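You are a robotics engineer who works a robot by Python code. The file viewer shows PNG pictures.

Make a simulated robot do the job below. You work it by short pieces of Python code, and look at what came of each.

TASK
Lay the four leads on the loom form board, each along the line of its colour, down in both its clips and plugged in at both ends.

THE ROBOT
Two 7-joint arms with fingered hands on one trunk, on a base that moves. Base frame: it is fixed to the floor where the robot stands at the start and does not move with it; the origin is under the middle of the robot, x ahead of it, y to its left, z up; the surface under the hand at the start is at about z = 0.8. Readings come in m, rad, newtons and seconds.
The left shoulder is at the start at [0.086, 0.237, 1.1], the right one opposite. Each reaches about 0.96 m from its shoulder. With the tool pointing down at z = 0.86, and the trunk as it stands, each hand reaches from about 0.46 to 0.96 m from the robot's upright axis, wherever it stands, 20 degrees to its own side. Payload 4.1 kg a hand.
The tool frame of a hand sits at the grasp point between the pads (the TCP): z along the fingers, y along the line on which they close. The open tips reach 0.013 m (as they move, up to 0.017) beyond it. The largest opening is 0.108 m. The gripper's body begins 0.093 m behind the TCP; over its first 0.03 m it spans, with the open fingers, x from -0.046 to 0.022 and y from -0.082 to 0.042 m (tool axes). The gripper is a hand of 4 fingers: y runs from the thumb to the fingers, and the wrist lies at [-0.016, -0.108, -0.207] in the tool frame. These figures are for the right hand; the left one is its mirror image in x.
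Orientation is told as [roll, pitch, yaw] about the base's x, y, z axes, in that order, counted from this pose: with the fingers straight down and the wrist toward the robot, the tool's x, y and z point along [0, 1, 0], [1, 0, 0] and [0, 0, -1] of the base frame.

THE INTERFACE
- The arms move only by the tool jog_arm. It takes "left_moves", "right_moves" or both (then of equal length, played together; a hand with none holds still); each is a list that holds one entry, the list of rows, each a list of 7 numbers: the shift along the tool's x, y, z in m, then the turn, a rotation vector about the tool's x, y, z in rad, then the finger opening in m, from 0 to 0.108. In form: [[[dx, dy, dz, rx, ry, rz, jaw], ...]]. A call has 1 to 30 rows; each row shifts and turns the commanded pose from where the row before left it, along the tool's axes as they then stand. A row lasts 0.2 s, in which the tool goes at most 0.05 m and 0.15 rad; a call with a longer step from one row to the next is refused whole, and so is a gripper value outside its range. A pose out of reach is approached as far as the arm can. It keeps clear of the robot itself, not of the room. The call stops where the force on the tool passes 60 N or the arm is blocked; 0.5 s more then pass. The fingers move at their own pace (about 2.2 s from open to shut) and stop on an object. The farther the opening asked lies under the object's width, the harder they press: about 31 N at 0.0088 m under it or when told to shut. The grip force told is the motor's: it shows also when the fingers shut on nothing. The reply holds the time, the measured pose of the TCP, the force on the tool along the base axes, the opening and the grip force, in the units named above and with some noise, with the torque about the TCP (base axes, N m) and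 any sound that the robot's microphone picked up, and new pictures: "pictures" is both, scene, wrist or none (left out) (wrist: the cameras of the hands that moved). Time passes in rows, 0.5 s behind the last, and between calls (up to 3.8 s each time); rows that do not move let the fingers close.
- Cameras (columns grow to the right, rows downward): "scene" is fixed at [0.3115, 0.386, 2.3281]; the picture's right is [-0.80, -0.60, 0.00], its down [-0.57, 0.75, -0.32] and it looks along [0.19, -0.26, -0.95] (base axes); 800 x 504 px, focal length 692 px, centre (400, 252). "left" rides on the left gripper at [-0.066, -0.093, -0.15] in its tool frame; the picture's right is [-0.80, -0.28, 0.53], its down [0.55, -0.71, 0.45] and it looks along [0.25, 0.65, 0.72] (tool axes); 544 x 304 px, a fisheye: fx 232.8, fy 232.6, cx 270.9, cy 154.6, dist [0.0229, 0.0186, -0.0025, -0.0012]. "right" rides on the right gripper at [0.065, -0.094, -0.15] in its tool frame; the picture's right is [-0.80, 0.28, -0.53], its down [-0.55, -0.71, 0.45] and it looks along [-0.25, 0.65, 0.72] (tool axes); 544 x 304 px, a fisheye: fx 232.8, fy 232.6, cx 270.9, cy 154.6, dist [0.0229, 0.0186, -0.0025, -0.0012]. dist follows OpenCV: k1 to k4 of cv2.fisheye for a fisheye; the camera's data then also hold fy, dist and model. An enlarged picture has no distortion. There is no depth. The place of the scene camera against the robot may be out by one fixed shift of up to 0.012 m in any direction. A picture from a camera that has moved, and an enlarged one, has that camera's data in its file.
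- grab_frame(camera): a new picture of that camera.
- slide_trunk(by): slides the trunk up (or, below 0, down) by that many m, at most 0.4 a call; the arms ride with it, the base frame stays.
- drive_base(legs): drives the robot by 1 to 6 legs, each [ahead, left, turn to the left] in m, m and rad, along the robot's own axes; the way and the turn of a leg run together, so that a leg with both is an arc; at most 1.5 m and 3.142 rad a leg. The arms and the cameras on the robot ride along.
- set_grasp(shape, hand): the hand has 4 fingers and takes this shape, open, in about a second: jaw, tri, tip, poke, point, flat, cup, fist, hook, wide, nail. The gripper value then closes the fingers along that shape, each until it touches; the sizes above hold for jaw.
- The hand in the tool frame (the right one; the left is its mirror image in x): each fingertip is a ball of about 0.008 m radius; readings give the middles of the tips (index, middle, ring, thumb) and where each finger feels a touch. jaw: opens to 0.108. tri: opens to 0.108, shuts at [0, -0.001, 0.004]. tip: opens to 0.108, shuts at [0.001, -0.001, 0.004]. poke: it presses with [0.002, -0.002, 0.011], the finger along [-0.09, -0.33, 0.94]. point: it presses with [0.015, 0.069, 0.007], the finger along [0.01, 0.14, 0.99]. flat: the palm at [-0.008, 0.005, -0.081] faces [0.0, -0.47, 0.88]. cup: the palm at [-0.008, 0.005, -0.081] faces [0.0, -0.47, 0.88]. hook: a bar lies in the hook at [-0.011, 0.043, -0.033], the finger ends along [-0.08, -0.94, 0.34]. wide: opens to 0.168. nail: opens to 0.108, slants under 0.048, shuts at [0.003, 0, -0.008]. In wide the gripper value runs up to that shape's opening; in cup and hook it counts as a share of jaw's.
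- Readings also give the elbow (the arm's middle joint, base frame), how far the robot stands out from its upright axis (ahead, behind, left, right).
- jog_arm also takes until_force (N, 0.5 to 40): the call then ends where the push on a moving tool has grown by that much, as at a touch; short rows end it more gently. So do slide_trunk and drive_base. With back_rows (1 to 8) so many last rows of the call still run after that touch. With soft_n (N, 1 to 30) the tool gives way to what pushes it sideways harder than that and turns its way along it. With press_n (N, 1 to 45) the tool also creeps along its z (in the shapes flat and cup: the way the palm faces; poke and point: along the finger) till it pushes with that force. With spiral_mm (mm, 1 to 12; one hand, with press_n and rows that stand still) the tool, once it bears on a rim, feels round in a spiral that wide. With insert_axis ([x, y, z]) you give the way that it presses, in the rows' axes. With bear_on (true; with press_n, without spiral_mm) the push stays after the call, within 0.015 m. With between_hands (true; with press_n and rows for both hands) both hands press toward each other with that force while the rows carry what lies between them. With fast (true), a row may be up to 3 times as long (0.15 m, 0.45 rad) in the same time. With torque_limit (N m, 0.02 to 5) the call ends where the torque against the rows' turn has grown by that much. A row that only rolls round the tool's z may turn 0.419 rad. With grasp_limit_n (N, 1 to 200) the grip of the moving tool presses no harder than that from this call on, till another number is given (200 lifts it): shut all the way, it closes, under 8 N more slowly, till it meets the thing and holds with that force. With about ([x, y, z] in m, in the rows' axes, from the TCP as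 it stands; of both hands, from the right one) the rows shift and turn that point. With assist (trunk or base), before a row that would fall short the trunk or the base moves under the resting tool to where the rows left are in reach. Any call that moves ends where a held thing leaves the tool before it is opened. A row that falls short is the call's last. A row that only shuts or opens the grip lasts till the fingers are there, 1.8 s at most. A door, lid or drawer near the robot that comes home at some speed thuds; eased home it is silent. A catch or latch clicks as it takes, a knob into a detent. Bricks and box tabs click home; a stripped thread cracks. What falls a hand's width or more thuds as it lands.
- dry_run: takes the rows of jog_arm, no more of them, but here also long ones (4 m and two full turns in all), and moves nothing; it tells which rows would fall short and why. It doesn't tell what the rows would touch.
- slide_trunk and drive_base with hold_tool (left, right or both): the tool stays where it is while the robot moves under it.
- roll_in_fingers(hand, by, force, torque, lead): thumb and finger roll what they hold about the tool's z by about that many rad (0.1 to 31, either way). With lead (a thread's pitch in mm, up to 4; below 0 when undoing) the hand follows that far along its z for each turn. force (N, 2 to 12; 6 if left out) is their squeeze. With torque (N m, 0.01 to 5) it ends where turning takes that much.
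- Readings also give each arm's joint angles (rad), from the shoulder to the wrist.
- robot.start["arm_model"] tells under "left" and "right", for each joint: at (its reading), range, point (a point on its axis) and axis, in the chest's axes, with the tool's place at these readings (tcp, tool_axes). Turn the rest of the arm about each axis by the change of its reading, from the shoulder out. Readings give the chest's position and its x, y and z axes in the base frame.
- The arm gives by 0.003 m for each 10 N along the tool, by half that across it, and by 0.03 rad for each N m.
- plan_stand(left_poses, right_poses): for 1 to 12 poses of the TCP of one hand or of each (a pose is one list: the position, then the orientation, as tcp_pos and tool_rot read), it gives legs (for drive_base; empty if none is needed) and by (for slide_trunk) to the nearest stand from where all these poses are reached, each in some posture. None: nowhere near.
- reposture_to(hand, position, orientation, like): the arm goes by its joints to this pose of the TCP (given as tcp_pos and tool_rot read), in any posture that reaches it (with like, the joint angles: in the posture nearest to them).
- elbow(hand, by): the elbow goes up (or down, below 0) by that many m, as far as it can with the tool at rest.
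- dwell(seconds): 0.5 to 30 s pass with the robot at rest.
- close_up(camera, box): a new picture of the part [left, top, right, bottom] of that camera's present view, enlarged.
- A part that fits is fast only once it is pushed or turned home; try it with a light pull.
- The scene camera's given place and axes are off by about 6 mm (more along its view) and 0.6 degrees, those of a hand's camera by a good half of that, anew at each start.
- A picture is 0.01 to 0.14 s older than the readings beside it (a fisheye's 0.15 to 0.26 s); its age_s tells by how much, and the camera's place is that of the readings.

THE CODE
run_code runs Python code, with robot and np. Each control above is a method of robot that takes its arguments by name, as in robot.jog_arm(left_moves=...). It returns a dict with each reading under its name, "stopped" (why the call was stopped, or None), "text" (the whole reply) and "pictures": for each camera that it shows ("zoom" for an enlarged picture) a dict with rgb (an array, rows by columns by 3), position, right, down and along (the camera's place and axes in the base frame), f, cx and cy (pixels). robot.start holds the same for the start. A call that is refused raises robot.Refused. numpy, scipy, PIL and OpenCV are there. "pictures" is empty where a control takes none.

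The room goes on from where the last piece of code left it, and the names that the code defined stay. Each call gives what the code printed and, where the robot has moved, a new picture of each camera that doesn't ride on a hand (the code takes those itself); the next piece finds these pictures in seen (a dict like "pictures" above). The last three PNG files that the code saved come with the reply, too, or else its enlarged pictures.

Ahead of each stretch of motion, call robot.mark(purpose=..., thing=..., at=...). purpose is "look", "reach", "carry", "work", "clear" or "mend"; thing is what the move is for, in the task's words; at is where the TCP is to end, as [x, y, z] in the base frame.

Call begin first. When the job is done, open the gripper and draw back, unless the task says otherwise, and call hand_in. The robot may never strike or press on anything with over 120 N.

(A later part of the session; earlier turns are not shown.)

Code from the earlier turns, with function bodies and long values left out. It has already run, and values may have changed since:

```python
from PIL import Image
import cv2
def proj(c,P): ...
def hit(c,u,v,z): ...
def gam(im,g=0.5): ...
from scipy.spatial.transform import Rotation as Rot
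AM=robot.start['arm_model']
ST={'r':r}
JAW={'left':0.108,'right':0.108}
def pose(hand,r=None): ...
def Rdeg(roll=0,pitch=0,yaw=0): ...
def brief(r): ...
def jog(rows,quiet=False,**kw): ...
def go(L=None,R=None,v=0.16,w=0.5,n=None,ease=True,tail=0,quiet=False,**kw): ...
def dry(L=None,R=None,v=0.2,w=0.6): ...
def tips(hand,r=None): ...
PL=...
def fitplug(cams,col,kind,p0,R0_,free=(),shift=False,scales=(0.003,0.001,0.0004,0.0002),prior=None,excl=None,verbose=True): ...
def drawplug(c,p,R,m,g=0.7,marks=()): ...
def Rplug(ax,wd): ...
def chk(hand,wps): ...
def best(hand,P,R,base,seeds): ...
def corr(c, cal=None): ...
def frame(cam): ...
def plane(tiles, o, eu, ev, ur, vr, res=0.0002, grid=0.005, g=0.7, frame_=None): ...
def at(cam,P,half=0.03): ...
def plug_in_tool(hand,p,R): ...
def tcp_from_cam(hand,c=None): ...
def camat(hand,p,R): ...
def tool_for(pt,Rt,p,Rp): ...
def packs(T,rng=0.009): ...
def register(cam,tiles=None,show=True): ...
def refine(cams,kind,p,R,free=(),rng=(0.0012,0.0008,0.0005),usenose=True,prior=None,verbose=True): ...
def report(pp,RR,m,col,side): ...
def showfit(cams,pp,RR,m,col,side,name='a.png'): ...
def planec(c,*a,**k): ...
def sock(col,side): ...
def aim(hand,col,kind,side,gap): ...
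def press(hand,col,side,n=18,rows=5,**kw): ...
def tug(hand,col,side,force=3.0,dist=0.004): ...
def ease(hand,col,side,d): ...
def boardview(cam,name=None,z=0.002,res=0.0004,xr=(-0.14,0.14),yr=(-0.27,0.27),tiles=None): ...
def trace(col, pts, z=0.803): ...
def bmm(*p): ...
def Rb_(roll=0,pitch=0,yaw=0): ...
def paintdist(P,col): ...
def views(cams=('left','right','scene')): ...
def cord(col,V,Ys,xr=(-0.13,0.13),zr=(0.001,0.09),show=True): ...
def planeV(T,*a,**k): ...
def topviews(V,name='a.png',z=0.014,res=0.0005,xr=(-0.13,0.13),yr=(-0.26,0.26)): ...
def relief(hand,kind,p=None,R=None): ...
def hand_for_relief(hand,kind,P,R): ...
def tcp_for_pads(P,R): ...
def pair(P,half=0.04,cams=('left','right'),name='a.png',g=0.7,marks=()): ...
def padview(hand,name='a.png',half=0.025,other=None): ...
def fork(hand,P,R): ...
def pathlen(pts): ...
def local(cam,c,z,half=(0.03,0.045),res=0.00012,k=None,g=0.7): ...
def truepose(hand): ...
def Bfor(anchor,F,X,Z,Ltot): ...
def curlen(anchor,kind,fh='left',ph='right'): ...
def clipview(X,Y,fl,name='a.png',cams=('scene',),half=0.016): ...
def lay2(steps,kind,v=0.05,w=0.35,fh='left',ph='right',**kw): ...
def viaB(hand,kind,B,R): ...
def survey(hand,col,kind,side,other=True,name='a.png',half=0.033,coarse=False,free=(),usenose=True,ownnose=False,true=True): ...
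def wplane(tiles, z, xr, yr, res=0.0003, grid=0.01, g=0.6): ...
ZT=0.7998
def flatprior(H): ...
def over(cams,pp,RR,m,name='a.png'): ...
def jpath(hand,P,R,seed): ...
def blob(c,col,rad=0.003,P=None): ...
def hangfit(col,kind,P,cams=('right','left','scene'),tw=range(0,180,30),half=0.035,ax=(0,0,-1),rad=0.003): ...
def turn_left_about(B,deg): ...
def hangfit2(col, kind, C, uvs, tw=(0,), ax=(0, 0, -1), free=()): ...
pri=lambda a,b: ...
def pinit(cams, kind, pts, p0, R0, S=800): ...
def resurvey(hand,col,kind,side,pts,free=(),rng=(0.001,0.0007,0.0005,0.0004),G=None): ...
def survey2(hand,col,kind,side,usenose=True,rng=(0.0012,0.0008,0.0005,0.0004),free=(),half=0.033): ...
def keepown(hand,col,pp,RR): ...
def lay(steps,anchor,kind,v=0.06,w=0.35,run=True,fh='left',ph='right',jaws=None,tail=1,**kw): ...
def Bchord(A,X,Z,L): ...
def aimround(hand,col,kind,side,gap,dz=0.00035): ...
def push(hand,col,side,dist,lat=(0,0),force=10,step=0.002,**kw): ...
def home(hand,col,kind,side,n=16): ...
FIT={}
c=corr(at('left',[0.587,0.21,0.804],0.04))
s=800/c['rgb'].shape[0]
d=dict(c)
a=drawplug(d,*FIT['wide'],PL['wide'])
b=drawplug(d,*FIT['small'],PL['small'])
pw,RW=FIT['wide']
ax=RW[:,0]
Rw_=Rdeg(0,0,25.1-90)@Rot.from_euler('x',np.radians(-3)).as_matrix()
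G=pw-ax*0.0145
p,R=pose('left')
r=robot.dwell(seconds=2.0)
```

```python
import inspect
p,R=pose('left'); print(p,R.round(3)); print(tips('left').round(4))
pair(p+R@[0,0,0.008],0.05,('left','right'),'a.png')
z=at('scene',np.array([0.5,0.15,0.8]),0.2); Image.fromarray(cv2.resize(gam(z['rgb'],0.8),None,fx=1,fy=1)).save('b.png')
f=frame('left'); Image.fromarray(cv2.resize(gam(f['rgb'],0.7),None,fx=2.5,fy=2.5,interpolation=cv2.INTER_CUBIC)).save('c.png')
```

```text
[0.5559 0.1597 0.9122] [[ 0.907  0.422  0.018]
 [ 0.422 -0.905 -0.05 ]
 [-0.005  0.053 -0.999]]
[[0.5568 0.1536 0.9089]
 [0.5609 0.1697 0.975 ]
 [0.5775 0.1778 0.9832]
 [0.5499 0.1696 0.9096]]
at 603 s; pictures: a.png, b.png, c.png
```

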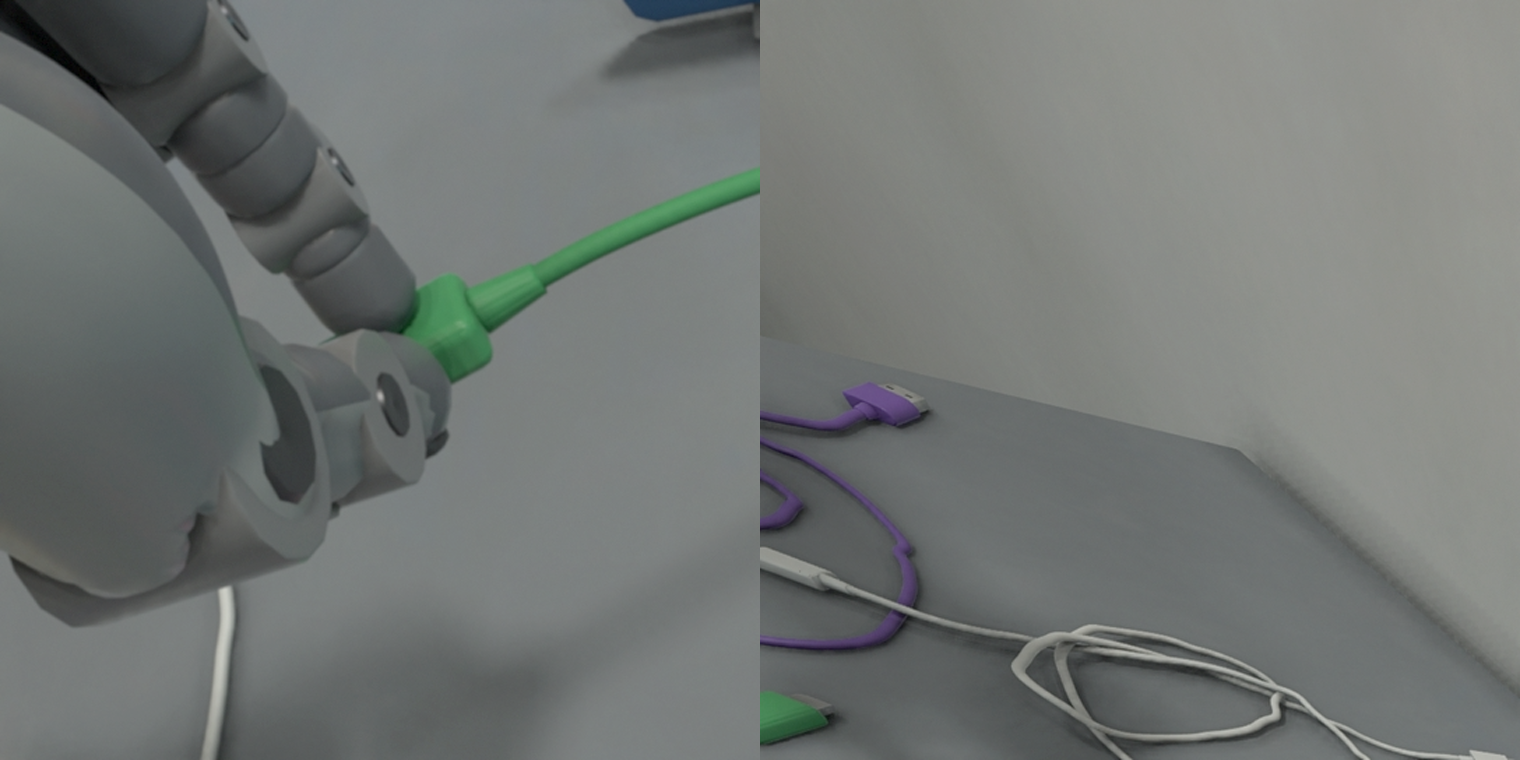

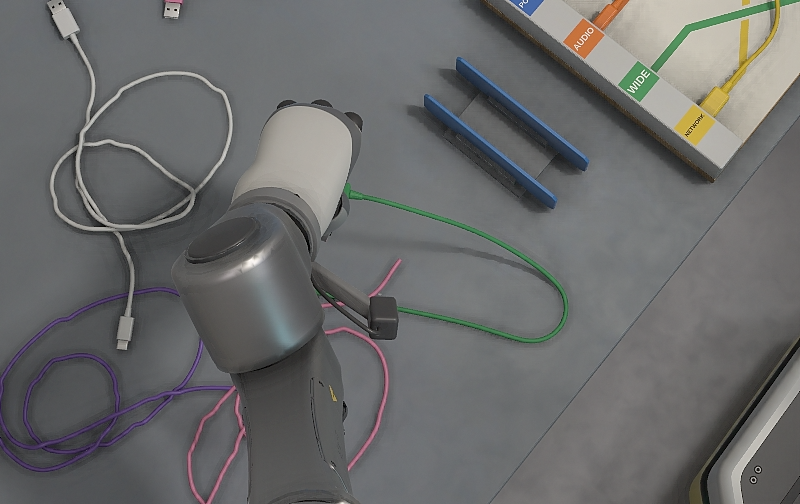

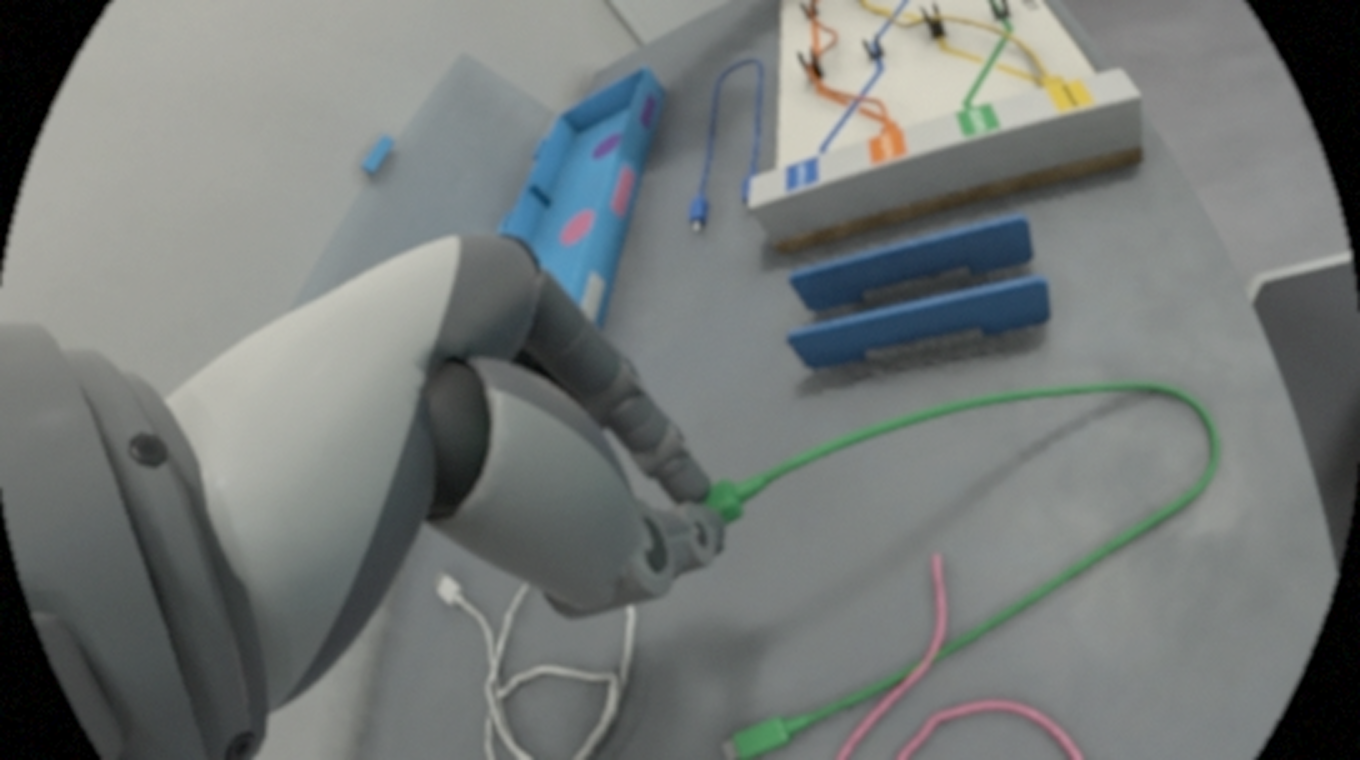

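```python
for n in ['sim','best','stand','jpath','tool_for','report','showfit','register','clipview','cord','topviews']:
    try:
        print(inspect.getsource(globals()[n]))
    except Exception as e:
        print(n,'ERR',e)
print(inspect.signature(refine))
for yw in(-55,-40,-20):
    W=[((0.54,0.14,1.0),Rdeg(0,0,-58)),((0.53,0.10,1.25),Rdeg(0,0,(yw-55)/2)),((0.57,0.13,1.45),Rdeg(0,0,yw))]
    chk('left',W)
brief(ST['r'])
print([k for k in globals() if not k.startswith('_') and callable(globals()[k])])
```

```text
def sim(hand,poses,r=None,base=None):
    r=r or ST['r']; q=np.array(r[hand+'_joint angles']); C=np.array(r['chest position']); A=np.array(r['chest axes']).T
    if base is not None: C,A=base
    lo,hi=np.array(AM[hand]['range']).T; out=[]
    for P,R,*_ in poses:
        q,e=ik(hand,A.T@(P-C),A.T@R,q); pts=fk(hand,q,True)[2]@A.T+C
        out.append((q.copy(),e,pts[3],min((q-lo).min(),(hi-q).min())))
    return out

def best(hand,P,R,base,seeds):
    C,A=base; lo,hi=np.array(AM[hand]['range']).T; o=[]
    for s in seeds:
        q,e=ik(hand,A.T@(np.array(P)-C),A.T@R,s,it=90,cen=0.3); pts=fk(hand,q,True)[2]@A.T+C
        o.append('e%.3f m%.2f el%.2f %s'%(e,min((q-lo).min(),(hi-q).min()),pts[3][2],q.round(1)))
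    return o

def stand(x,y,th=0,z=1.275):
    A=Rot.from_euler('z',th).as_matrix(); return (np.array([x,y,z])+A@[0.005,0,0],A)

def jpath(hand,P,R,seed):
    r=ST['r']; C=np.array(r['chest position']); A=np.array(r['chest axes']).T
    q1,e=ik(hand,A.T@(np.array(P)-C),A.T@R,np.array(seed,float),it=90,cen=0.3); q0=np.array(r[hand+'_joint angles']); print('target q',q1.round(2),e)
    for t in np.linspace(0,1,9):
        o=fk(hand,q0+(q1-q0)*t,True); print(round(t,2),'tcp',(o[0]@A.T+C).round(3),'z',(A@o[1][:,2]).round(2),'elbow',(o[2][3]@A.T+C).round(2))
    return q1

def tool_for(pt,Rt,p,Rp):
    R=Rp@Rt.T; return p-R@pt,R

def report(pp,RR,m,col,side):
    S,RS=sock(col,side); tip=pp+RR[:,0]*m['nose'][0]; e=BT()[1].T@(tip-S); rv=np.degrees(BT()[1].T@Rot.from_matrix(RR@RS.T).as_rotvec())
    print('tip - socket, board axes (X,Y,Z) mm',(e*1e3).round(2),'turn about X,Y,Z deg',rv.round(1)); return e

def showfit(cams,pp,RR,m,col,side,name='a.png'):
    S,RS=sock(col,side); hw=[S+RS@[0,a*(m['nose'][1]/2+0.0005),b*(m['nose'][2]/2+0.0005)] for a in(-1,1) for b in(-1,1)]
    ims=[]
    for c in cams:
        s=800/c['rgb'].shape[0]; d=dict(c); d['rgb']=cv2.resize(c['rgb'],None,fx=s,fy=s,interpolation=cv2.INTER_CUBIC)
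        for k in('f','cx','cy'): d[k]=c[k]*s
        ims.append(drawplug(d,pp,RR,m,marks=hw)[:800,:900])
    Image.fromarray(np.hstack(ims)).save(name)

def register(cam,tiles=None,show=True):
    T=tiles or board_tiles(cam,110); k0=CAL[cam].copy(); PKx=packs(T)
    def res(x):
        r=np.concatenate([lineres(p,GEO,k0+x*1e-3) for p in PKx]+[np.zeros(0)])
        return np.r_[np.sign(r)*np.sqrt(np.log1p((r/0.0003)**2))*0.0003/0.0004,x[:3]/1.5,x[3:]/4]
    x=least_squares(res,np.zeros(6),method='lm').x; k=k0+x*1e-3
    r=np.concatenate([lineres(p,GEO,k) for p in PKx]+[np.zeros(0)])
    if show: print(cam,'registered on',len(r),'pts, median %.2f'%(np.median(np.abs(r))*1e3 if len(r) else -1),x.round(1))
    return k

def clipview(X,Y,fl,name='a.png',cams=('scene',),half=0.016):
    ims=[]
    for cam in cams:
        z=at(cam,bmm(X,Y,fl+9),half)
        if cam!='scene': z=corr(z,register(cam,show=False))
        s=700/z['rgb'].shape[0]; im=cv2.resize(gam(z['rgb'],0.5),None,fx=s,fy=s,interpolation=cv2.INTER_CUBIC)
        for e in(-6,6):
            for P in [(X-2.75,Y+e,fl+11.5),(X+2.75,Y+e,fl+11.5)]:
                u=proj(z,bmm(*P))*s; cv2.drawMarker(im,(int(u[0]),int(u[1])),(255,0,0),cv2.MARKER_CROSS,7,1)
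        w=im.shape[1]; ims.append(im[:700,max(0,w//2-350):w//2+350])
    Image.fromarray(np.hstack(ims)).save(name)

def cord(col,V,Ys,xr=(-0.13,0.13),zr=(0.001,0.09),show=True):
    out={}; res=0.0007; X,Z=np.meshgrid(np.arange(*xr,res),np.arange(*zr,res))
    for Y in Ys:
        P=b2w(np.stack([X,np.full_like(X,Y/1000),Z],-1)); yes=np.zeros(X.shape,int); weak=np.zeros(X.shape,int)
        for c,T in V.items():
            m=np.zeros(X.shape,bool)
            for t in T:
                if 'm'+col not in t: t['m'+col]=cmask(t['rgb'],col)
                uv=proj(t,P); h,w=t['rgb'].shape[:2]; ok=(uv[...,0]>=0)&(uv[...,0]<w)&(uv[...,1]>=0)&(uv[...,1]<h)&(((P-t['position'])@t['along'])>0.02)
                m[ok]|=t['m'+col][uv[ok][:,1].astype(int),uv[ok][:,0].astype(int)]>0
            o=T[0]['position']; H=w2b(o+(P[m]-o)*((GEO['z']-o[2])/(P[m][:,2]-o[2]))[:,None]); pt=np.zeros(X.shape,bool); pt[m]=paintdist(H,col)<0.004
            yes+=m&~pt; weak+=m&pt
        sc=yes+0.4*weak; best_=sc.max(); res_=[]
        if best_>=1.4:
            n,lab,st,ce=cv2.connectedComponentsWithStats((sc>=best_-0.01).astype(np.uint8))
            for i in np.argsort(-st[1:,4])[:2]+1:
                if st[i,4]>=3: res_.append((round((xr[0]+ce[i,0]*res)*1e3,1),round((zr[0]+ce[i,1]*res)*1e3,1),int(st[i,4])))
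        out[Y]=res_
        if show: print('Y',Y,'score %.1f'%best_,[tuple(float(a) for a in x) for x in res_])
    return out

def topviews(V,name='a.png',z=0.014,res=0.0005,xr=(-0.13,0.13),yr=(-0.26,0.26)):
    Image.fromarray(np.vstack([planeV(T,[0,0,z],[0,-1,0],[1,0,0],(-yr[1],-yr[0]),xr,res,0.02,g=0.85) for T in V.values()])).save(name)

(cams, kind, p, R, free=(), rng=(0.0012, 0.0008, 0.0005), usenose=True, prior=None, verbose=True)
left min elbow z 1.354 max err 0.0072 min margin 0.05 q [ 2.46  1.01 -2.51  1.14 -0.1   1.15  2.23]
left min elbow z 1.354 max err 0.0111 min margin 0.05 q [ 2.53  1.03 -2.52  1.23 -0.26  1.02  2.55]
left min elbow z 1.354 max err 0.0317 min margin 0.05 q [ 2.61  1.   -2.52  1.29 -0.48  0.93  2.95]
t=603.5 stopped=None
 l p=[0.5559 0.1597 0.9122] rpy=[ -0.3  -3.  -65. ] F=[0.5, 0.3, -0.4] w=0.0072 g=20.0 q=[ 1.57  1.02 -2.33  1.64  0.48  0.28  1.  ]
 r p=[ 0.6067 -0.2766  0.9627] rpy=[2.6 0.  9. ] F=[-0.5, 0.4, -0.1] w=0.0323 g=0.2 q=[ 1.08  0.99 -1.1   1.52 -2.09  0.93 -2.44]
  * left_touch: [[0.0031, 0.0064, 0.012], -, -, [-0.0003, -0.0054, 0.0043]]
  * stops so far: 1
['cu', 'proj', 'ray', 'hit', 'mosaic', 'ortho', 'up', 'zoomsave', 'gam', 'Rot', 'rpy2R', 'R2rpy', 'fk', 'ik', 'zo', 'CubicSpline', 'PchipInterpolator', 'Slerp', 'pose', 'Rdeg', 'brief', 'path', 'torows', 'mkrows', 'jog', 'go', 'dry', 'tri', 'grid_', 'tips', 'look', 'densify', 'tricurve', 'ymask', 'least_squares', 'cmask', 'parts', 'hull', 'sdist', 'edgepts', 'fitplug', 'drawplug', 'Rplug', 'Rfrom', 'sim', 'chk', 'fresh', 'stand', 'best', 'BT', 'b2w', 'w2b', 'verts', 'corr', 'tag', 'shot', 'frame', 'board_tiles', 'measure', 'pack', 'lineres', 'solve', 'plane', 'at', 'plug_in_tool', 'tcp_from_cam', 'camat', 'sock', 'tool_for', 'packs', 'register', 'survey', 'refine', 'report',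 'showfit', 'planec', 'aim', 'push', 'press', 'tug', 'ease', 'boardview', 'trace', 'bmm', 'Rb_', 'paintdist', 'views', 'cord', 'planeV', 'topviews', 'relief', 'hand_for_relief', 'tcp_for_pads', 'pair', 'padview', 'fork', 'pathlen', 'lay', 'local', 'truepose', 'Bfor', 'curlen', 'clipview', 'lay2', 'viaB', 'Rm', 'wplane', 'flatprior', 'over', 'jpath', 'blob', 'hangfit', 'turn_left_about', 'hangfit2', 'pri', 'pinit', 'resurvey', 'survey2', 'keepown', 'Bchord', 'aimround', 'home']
at 603 s; pictures: none, as the robot has not moved
```

```python
for yw in(-50,-35,-20):
    print('yaw',yw)
    W=[((0.54,0.14,1.0),Rdeg(0,0,-58)),((0.52,0.11,1.25),Rdeg(0,0,(yw-55)/2)),((0.56,0.13,1.45),Rdeg(0,0,yw))]
    dry(L=W)
r=ST['r']; base=(np.array(r['chest position']),np.array(r['chest axes']).T)
seeds=[np.array(r['left_joint angles']),np.array([1.08,0.99,-1.1,1.52,-2.09,0.93,-2.44])*[1,1,1,1,1,1,1],np.array([1.57,1.0,-2.3,1.6,-0.5,1.0,2.4]),np.array([1.0,1.0,-1.5,1.5,2.0,-0.9,-0.7]),np.array([1.0,1.0,-1.5,1.5,-1,0.9,2.4])]
print(AM['left']['range']); print(AM['right']['range'])
for P,R in[((0.53,0.10,0.88),Rdeg(-70,0,0)),((0.53,0.0,0.90),Rdeg(-70,0,0)),((0.53,0.2,0.88),Rdeg(-70,0,0)),((0.53,0.10,1.05),Rdeg(0,0,0))]:
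    print(P); [print('  ',x) for x in best('left',P,R,base,seeds)]
```

```text
yaw -50
every row is in reach
left fingertips at the last pose, as now bent (base frame): [[0.559, 0.122, 1.447], [0.561, 0.136, 1.514], [0.574, 0.149, 1.522], [0.549, 0.136, 1.449]]
yaw -35
every row is in reach
left fingertips at the last pose, as now bent (base frame): [[0.56, 0.123, 1.447], [0.559, 0.137, 1.514], [0.568, 0.153, 1.522], [0.547, 0.134, 1.448]]
yaw -20
every row is in reach
left fingertips at the last pose, as now bent (base frame): [[0.561, 0.124, 1.447], [0.556, 0.138, 1.514], [0.562, 0.155, 1.522], [0.546, 0.131, 1.448]]
[[-1.15192, 2.96706], [-0.40143, 2.56563], [-2.56563, 2.56563], [0.03491, 2.51327], [-2.86234, 2.86234], [-2.00713, 2.00713], [-3.00197, 3.00197]]
[[-1.15192, 2.96706], [-0.40143, 2.56563], [-2.56563, 2.56563], [0.03491, 2.51327], [-2.86234, 2.86234], [-2.00713, 2.00713], [-3.00197, 3.00197]]
(0.53, 0.1, 0.88)
   e0.000 m0.81 el1.15 [ 0.7  1.  -1.4  1.7  1.3  0.3  1.2]
   e0.096 m0.05 el0.93 [ 0.2  0.3  0.   1.3 -1.5  1.  -3. ]
   e0.000 m0.90 el1.08 [ 0.5  1.  -1.1  1.6  0.6  0.2  1.7]
   e0.000 m0.83 el1.06 [ 0.4  0.9 -0.7  1.7  2.  -0.3  0.2]
   e0.000 m0.94 el1.06 [ 0.4  0.9 -1.   1.5  0.2  0.3  2.1]
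(0.53, 0.0, 0.9)
   e0.000 m0.73 el1.00 [ 0.4  0.7 -0.8  1.8  1.  -0.3  1.1]
   e0.035 m0.05 el0.94 [ 0.2  0.4 -0.3  1.4 -1.5  0.7 -3. ]
   e0.000 m0.82 el1.03 [ 0.5  0.8 -1.   1.7  0.4 -0.   1.8]
   e0.000 m0.69 el1.15 [ 0.9  0.9 -1.4  1.8  2.2  0.3  0.4]
   e0.000 m0.88 el1.03 [ 0.5  0.8 -1.   1.6  0.1  0.   2.1]
(0.53, 0.2, 0.88)
   e0.000 m0.90 el1.18 [ 0.8  1.1 -1.7  1.5  1.   0.6  1.5]
   e0.131 m0.05 el0.94 [ 0.2  0.4  0.3  1.1 -1.5  1.2 -3. ]
   e0.000 m1.02 el1.14 [ 0.6  1.1 -1.4  1.5  0.7  0.5  1.8]
   e0.000 m0.79 el1.04 [ 0.3  0.8 -0.4  1.5  2.1 -0.6  0.1]
   e0.000 m0.91 el1.10 [ 0.4  1.  -1.1  1.4  0.2  0.5  2.1]
(0.53, 0.1, 1.05)
   e0.000 m0.31 el1.34 [ 1.4  1.1 -1.6  2.2  0.8 -1.2  1.7]
   e0.000 m0.64 el1.33 [ 1.4  1.1 -1.4  1.9 -2.1  1.2 -1.9]
   e0.000 m0.32 el1.38 [ 1.6  1.1 -1.9  2.2  0.8 -1.1  1.8]
   e0.000 m0.32 el1.29 [ 1.3  1.1 -1.4  2.2  0.8 -1.3  1.6]
   e0.132 m0.05 el0.98 [ 0.6  0.1  0.2  2.  -2.8  2.   3. ]
at 603 s; pictures: scene
```

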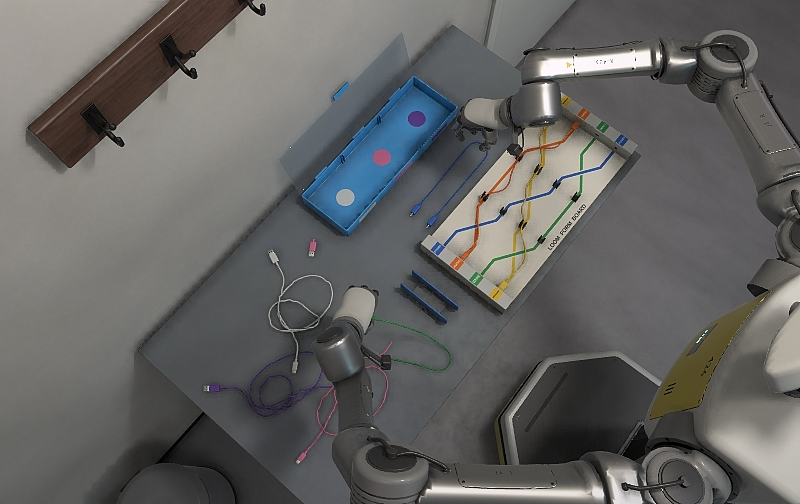

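```python
robot.mark(purpose='carry',thing='green lead',at=[0.51,0.13,1.17])
r=go(L=[((0.535,0.145,1.02),Rdeg(0,0,-58),0.0),((0.51,0.13,1.17),Rdeg(0,0,-50),0.0)],v=0.13)
z=at('scene',np.array([0.5,0.15,0.85]),0.2); Image.fromarray(gam(z['rgb'],0.8)).save('b.png')
f=frame('left'); Image.fromarray(cv2.resize(gam(f['rgb'],0.7),None,fx=2.5,fy=2.5,interpolation=cv2.INTER_CUBIC)).save('c.png')
```

```text
t=604.4 stopped=stopped in row 3 (left hand): the held thing left the tool; the commanded pose is now the measured one
 l p=[0.5544 0.1599 0.922 ] rpy=[  0.   -3.  -64.3] F=[-0.3, 0.5, -0.1] w=0.0000 g=6.3 q=[ 1.59  1.04 -2.33  1.67  0.47  0.26  1.02]
 r p=[ 0.6098 -0.2753  0.9613] rpy=[2.6 0.  9. ] F=[0.2, 0.3, -0.1] w=0.0323 g=0.1 q=[ 1.08  0.99 -1.1   1.52 -2.09  0.93 -2.44]
  * left joints allow a turn about the tool's z of: [6.283, -2.967]
  * heard: thud
  * stops so far: 1
  * stopped in row 3 (left hand): the held thing left the tool; the commanded pose is now the measured one
at 604 s; pictures: scene, b.png, c.png
```

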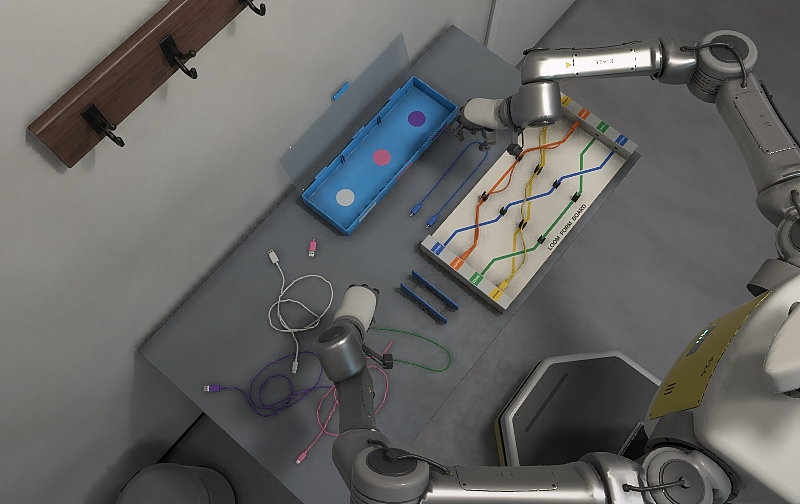

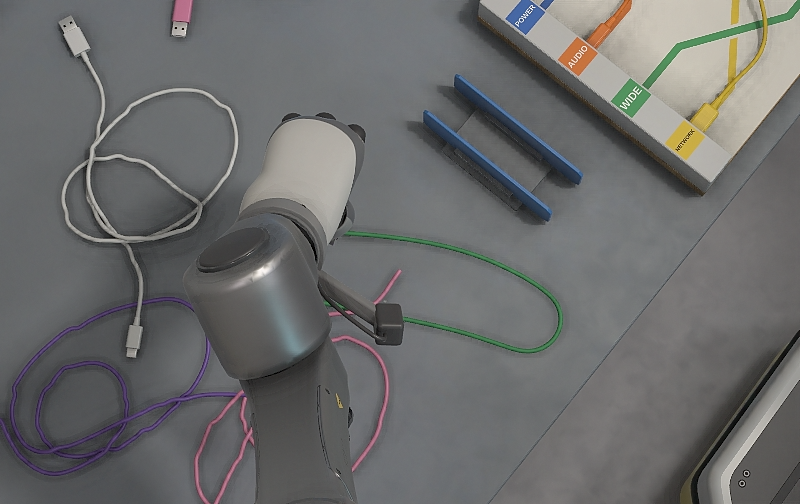

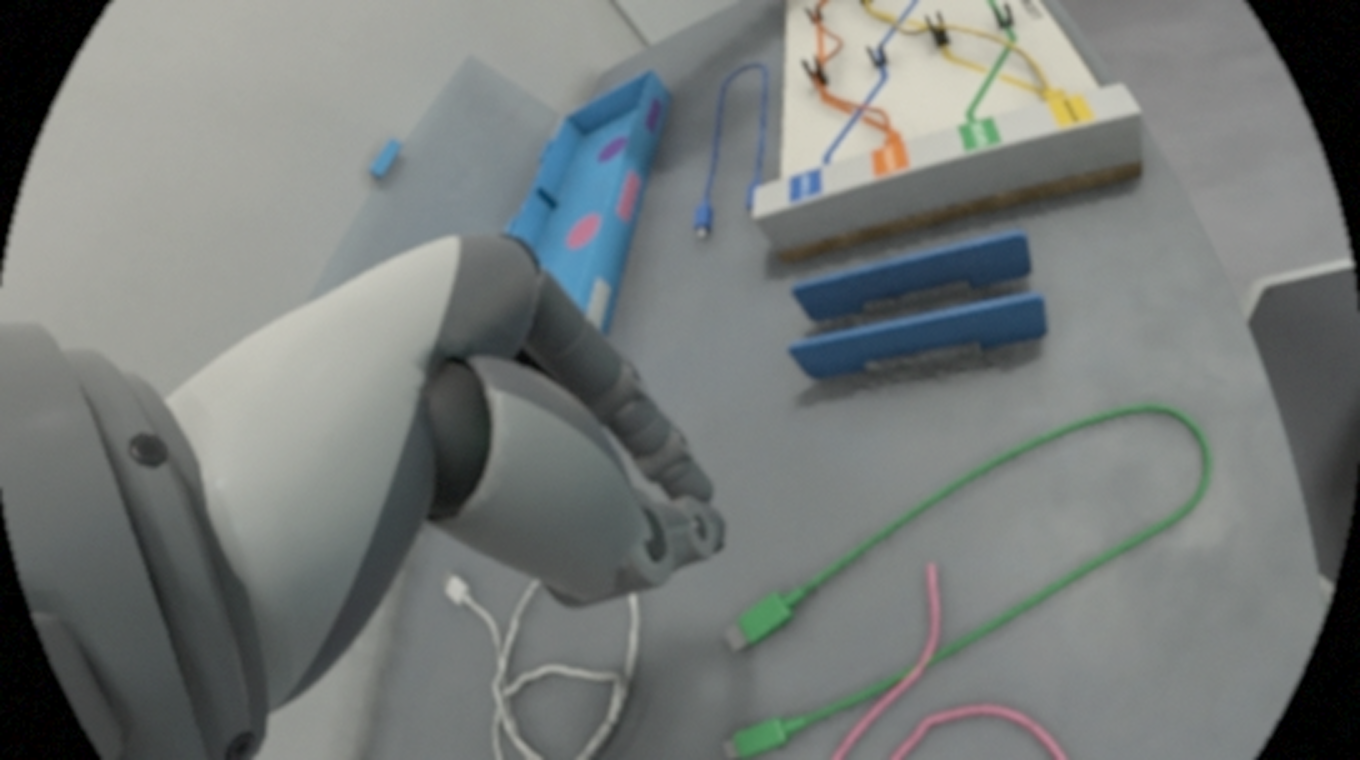

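```python
f=corr(frame('left'))
P=hit(f,762/2.5,618/2.5,ZT+0.0045); print(P, ZT)
C=[corr(at('left',P,0.04))]
Pn=hit(f,737/2.5,636/2.5,ZT+0.0045); Pb=hit(f,800/2.5,594/2.5,ZT+0.0045); ax=(Pn-Pb)/np.linalg.norm(Pn-Pb); print(Pn,Pb,ax)
R0=Rplug(ax,[-ax[1],ax[0],0]); p0=P+ax*0.013
pp,RR,m,_=fitplug(C,'green','wide',p0,R0,prior=flatprior(0.009))
pp,RR,m=refine(C,'wide',pp,RR,prior=flatprior(0.009),usenose=False)
print(pp,RR.round(3),np.degrees(np.arctan2(RR[1,0],RR[0,0])))
over(C,pp,RR,m)
WP=(pp,RR)
z=at('left',P,0.028); Image.fromarray(gam(z['rgb'],0.7)).save('b.png')
```

```text
[0.58085135 0.17491515 0.8043    ] 0.7998
[0.59390047 0.18412831 0.8043    ] [0.56132702 0.16336843 0.8043    ] [0.84329399 0.53745255 0.        ]
plug front [0.5893 0.1827 0.8043] axis [ 0.823  0.568 -0.   ] width dir [-0.568  0.823 -0.001] {} shift [0. 0. 0.] [(231, 0.09)]
[[(120, 0.03), (35, 0.02), 0]] 
[0.58933748 0.18265036 0.80431897] [[ 0.823 -0.568 -0.   ]
 [ 0.568  0.823  0.   ]
 [ 0.    -0.     1.   ]] 34.58481176569733
at 604 s; pictures: a.png, b.png
```

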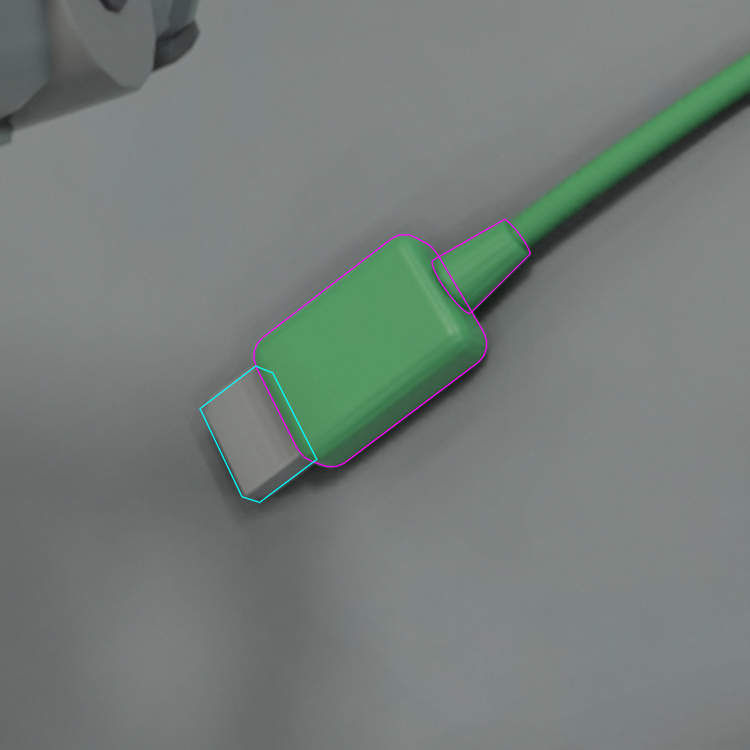

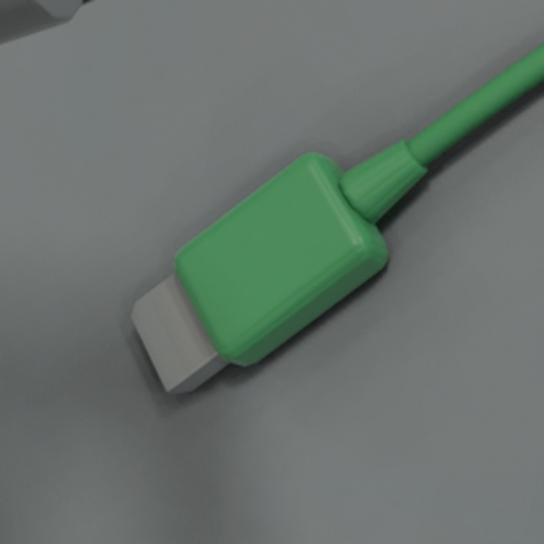

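```python
pp,RR=WP; Cn=pp-RR[:,0]*0.0145; Rn=Rdeg(0,0,-55.4)
Pn=np.r_[Cn[:2],0.815]-Rn@[-0.003,0,0]
robot.mark(purpose='mend',thing='green lead, wide plug',at=[float(x) for x in np.r_[Pn[:2],0.802]])
r=robot.set_grasp(shape='nail',hand='left'); ST['r']=r; JAW['left']=0.108
r=go(L=[(Pn+[0,0,0.03],Rn,0.029),(Pn+[0,0,0.003],Rn,0.029)],v=0.06,tail=2)
t=tips('left'); print(t.round(4)); print(r['left_fingertips']); print('mid',((t[0]+t[3])/2).round(4),'target',Cn.round(4))
C=[corr(at('left',Cn,0.05))]
p2,R2,m=refine(C,'wide',pp,RR,prior=flatprior(0.009),usenose=False,rng=(0.002,0.0012,0.0008,0.0005)); print(p2.round(4),np.degrees(np.arctan2(R2[1,0],R2[0,0])))
over(C,p2,R2,m)
```

```text
t=608.2 stopped=None
 l p=[0.5803 0.1743 0.8168] rpy=[  0.1  -0.1 -55.2] F=[-0.3, -0.6, -0.1] w=0.0286 g=0.0 q=[ 1.34  0.92 -2.2   1.45  0.54  0.16  1.  ]
 r p=[ 0.6079 -0.2772  0.9627] rpy=[ 2.6 -0.1  9. ] F=[0.2, -0.1, 0.0] w=0.0323 g=0.0 q=[ 1.08  0.99 -1.1   1.52 -2.09  0.93 -2.44]
  * left joints allow a turn about the tool's z of: [1.222, -3.491]
  * stops so far: 1
[[0.5929 0.1548 0.824 ]
 [0.5853 0.1829 0.8687]
 [0.598  0.1957 0.8767]
 [0.568  0.1916 0.826 ]]
[[-0.0008, 0.0232, -0.0072], [0.009, -0.0041, -0.0519], [0.0268, -0.0074, -0.0599], [-0.0002, -0.0212, -0.0092]]
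mid [0.5804 0.1732 0.825 ] target [0.5774 0.1744 0.8043]
[[(17, 0.03), (2, 0.25), 0]] 
[0.5902 0.1841 0.8043] 36.43966391745801
at 608 s; pictures: scene, a.png
```

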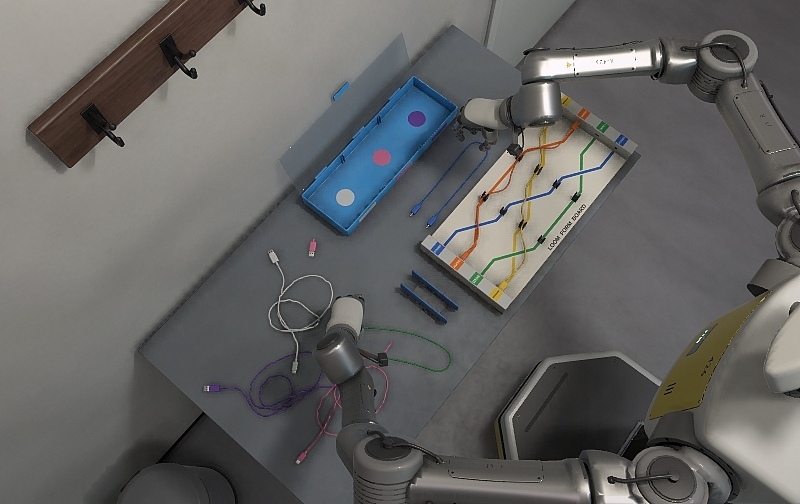

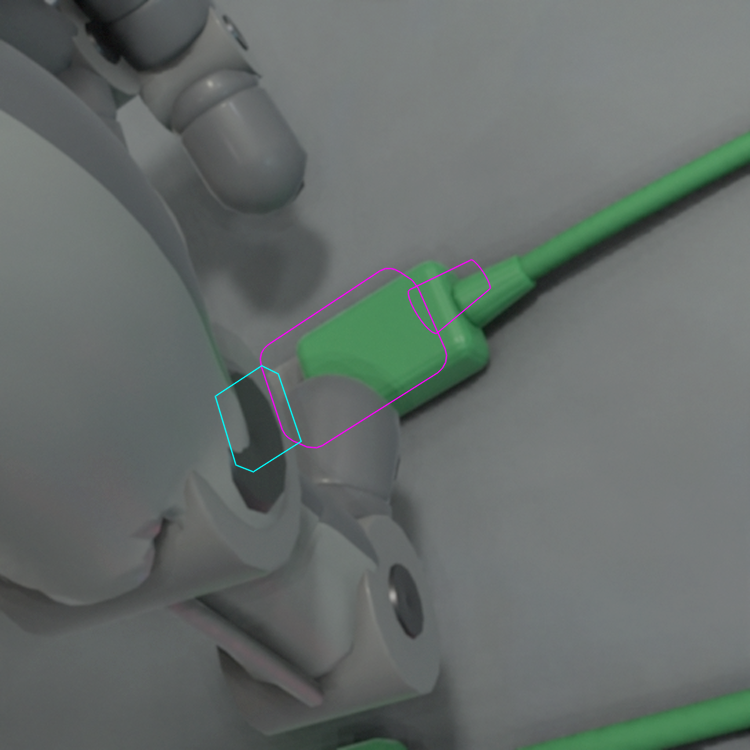

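```python
C=[corr(at('left',Cn,0.05))]; s=C[0]['rgb'].shape[0]/750
Pb=hit(C[0],523*s,268*s,ZT+0.0045); print('relief end',Pb)
p0=Pb+RR[:,0]*0.036
p2,R2,m=refine(C,'wide',p0,RR,prior=flatprior(0.009),usenose=False,rng=(0.0015,0.001,0.0008,0.0005)); print(p2.round(4),np.degrees(np.arctan2(R2[1,0],R2[0,0])))
over(C,p2,R2,m)
im=np.array(Image.open('a.png')); t=tips('left')
for k in(0,3):
    u=proj(C[0],t[k])/s; cv2.circle(im,(int(u[0]),int(u[1])),int(0.008*C[0]['f']/s/np.linalg.norm(t[k]-C[0]['position'])),(255,255,0),1)
Image.fromarray(im).save('a.png')
print(C[0]['position'],camat('left',*pose('left'))['position'] if True else None)
```

```text
relief end [0.55477324 0.16142906 0.8043    ]
[[(98, 0.07), (36, 0.03), 0]] 
[0.5839 0.1821 0.8044] 34.342644813104926
[0.47096394 0.21279914 0.96682577] [0.47170727 0.213515   0.96775789]
at 608 s; pictures: a.png
```

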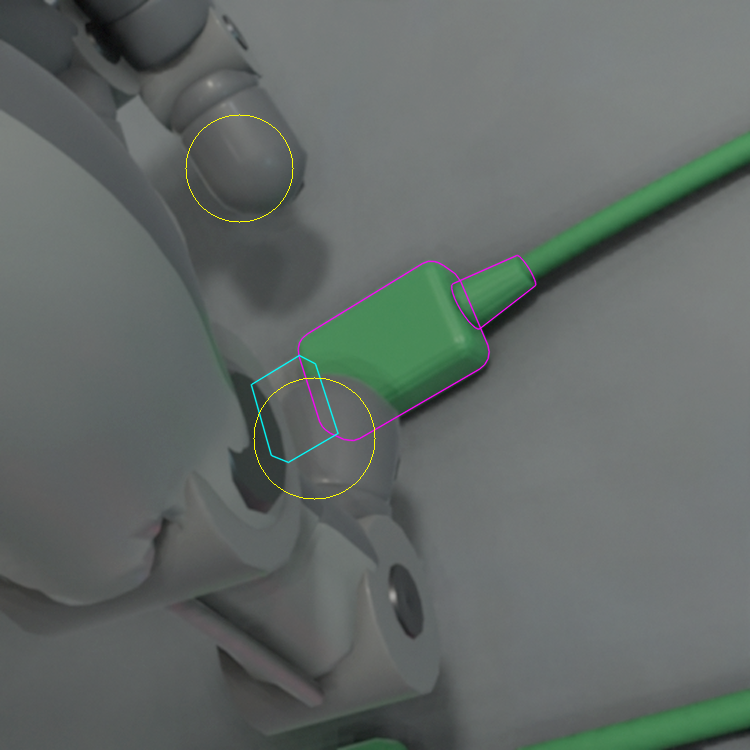

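```python
ds=[]
for i in range(4):
    c0=at('left',Cn,0.05); c=corr(c0); pc,Rc=tcp_from_cam('left',c0)
    p2,R2,m=refine([c],'wide',p2,R2,prior=flatprior(0.009),usenose=False,rng=(0.002,0.0015,0.001,0.0008,0.0005),verbose=False)
    t=pc+np.array(ST['r']['left_fingertips'])@Rc.T; mid=(t[0]+t[3])/2
    print('tcp',pc.round(4),'front',p2.round(4),'mid in plug axes',(R2.T@(mid-p2)*1e3).round(1))
over([c],p2,R2,m); im=np.array(Image.open('a.png')); s=c['rgb'].shape[0]/750
for k in(0,3):
    u=proj(c,t[k])/s; cv2.circle(im,(int(u[0]),int(u[1])),int(0.008*c['f']/s/np.linalg.norm(t[k]-c['position'])),(255,255,0),1)
Image.fromarray(im).save('a.png')
```

```text
tcp [0.5797 0.1749 0.816 ] front [0.5839 0.1821 0.8044] mid in plug axes [-8.2 -4.6 19.8]
tcp [0.5797 0.1749 0.816 ] front [0.5839 0.1821 0.8044] mid in plug axes [-8.2 -4.6 19.8]
tcp [0.5797 0.1749 0.816 ] front [0.5839 0.1821 0.8044] mid in plug axes [-8.2 -4.6 19.8]
tcp [0.5797 0.1749 0.816 ] front [0.5839 0.1821 0.8044] mid in plug axes [-8.2 -4.6 19.8]
at 608 s; pictures: a.png
```

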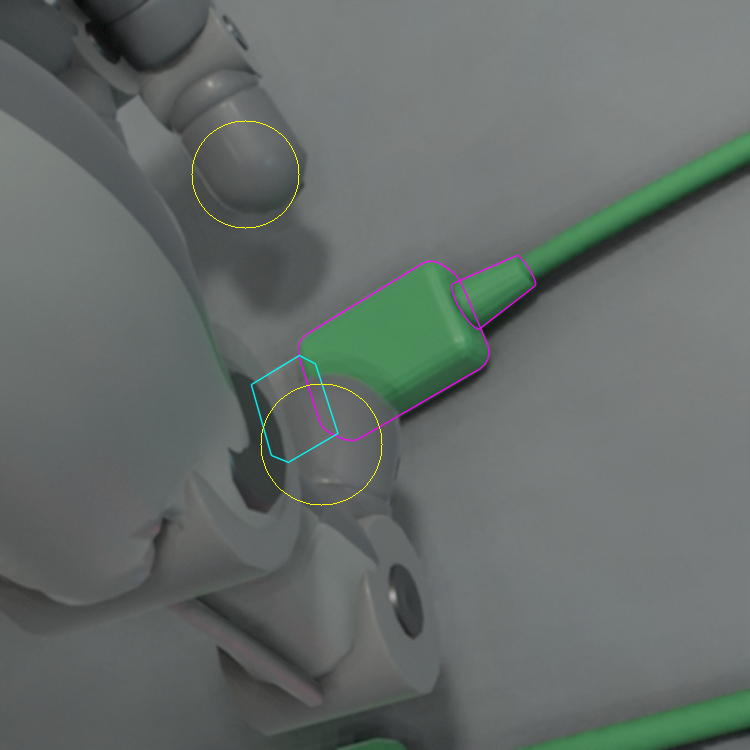

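```python
p,R=pose('left'); Rn=Rdeg(0,-2,-55.6); d=R2@np.array([-0.0032,0.0045,0]); P=np.r_[(0.5*(p+pc)+d)[:2],0.805]
r=go(L=[(P+[0,0,0.007],Rn,0.029),(P,Rn,0.029)],v=0.03,quiet=True)
r=jog({'left':[[0,0,0,0,0,0,0.029]]*4},press_n=3)
c0=at('left',Cn,0.05); c=corr(c0); pc,Rc=tcp_from_cam('left',c0)
p2,R2,m=refine([c],'wide',p2,R2,prior=flatprior(0.009),usenose=False,rng=(0.002,0.0015,0.001,0.0008,0.0005),verbose=False)
t=pc+np.array(ST['r']['left_fingertips'])@Rc.T; mid=(t[0]+t[3])/2
print('tcp',pc.round(4),'front',p2.round(4),'mid in plug axes',(R2.T@(mid-p2)*1e3).round(1),t.round(4))
over([c],p2,R2,m)
```

```text
t=610.3 stopped=None
 l p=[0.5746 0.1761 0.8017] rpy=[  0.1  -1.9 -55.5] F=[0.7, 0.3, 1.2] w=0.0283 g=0.0 q=[ 1.26  0.93 -2.12  1.43  0.52  0.16  0.95]
 r p=[ 0.6079 -0.2772  0.9628] rpy=[ 2.6 -0.1  9. ] F=[0.4, 0.1, 0.8] w=0.0323 g=0.1 q=[ 1.08  0.99 -1.1   1.52 -2.09  0.93 -2.44]
  * left_touch: [[-0.0049, 0.0198, 0.0018], -, -, [-0.0053, -0.0193, -0.0002]]
  * left joints allow a turn about the tool's z of: [1.222, -3.665]
  * stops so far: 1
tcp [0.5753 0.178  0.8002] front [0.5845 0.1838 0.8043] mid in plug axes [-11.3   0.3   4.1] [[0.5876 0.1585 0.8081]
 [0.5794 0.1876 0.852 ]
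 [0.5921 0.2005 0.86  ]
 [0.5624 0.1966 0.8089]]
at 610 s; pictures: scene, a.png
```

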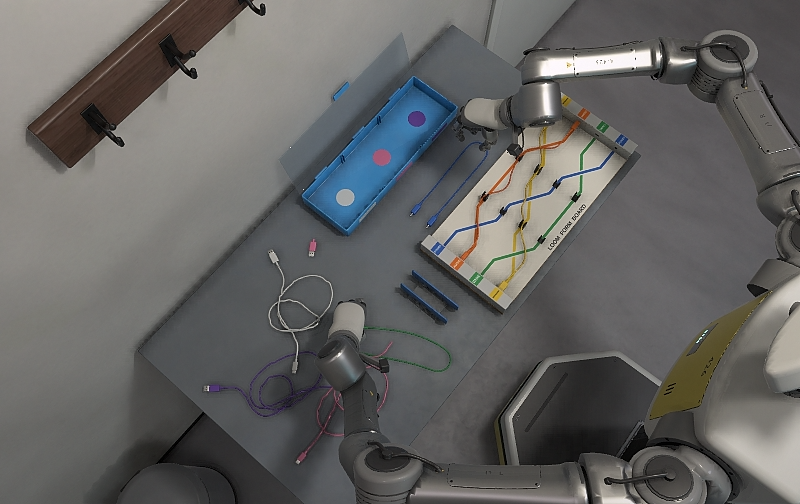

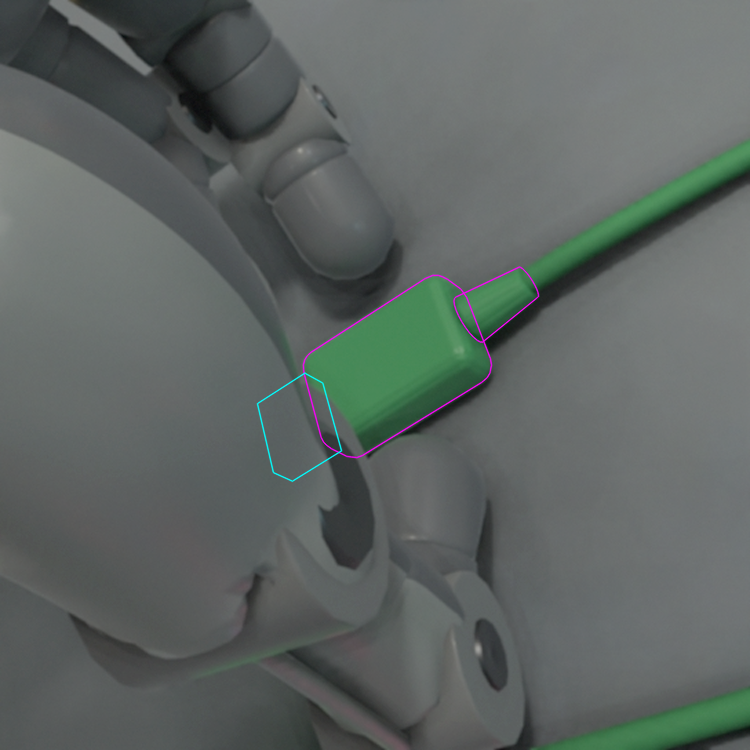

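```python
r=jog({'left':[[0,0,0,0,0,0,0.0]]*3},press_n=3,grasp_limit_n=6)
print(r['left_fingertips'])
c0=at('left',Cn,0.045); Image.fromarray(cv2.resize(gam(c0['rgb'],0.7),(750,750))).save('a.png')
```

```text
t=612.2 stopped=None
 l p=[0.5758 0.177  0.8013] rpy=[  0.1  -1.9 -55.5] F=[-0.8, 0.0, 3.1] w=0.0132 g=6.2 q=[ 1.26  0.93 -2.12  1.43  0.52  0.16  0.95]
 r p=[ 0.6079 -0.2773  0.9628] rpy=[ 2.6 -0.1  9. ] F=[-0.7, -0.4, -0.3] w=0.0323 g=0.0 q=[ 1.08  0.99 -1.1   1.52 -2.09  0.93 -2.44]
  * left_touch: [[-0.0032, 0.0089, -0.0073], -, -, [-0.0029, -0.0074, -0.0067]]
  * left joints allow a turn about the tool's z of: [1.222, -3.665]
  * stops so far: 1
[[-0.0028, 0.0138, -0.0081], [0.0089, -0.0044, -0.0596], [0.0264, -0.0063, -0.0686], [-0.0012, -0.0133, -0.009]]
at 612 s; pictures: scene, a.png
```

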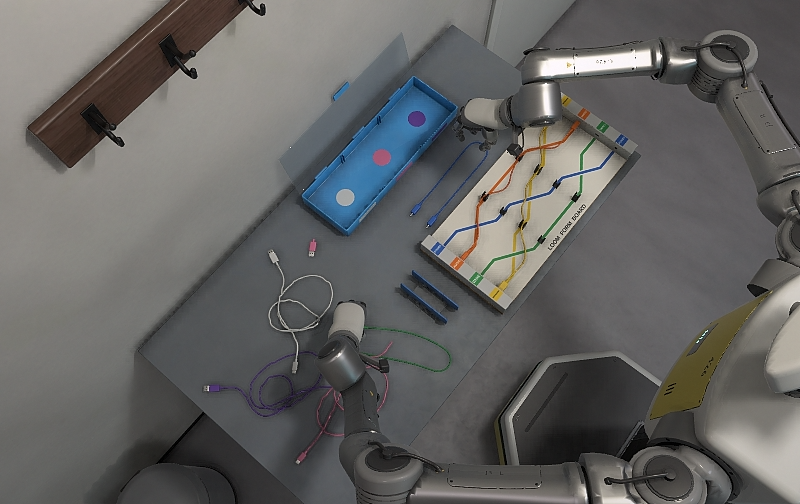

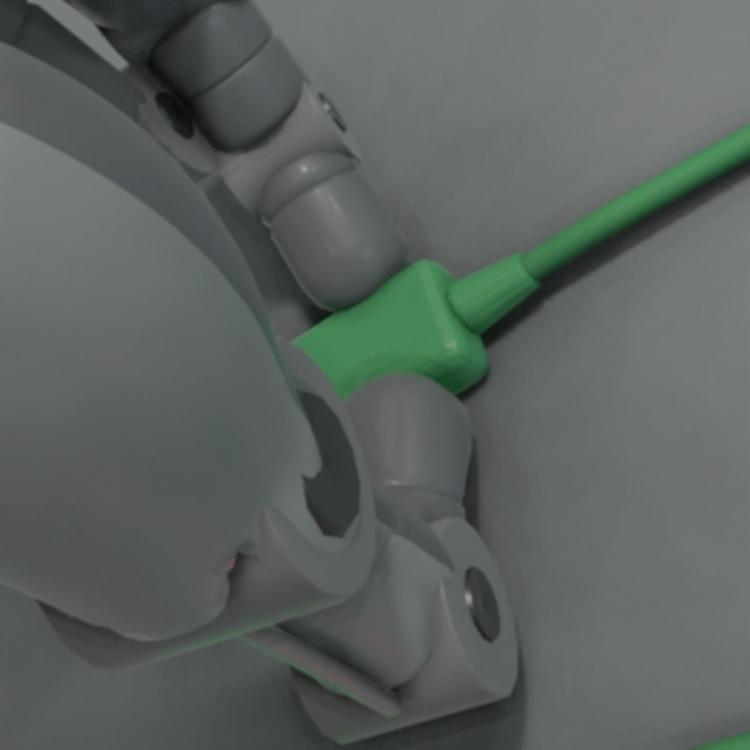

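```python
robot.mark(purpose='carry',thing='green lead',at=[0.575,0.177,0.835])
r=jog({'left':[[0,0,-0.008,0,0,0,0.0]]*4})
print(r['left_fingertips'])
p,R=pose('left');c0=at('left',p,0.045); Image.fromarray(cv2.resize(gam(c0['rgb'],0.7),(750,750))).save('a.png')
```

```text
t=613.5 stopped=None
 l p=[0.5743 0.1773 0.8306] rpy=[  0.2  -1.9 -55.5] F=[0.7, 0.3, 0.0] w=0.0137 g=5.9 q=[ 1.33  0.97 -2.15  1.5   0.52  0.15  0.98]
 r p=[ 0.6079 -0.2771  0.9628] rpy=[2.6 0.  9. ] F=[1.2, 0.3, 0.4] w=0.0323 g=0.1 q=[ 1.08  0.99 -1.1   1.52 -2.09  0.93 -2.44]
  * left_touch: [[-0.002, 0.0094, -0.0082], -, -, [-0.0008, -0.0069, -0.0086]]
  * left joints allow a turn about the tool's z of: [1.396, -3.142]
  * stops so far: 1
[[-0.0021, 0.0135, -0.0079], [0.0089, -0.0033, -0.0639], [0.0275, -0.0056, -0.0706], [-0.0012, -0.0133, -0.009]]
at 613 s; pictures: scene, a.png
```

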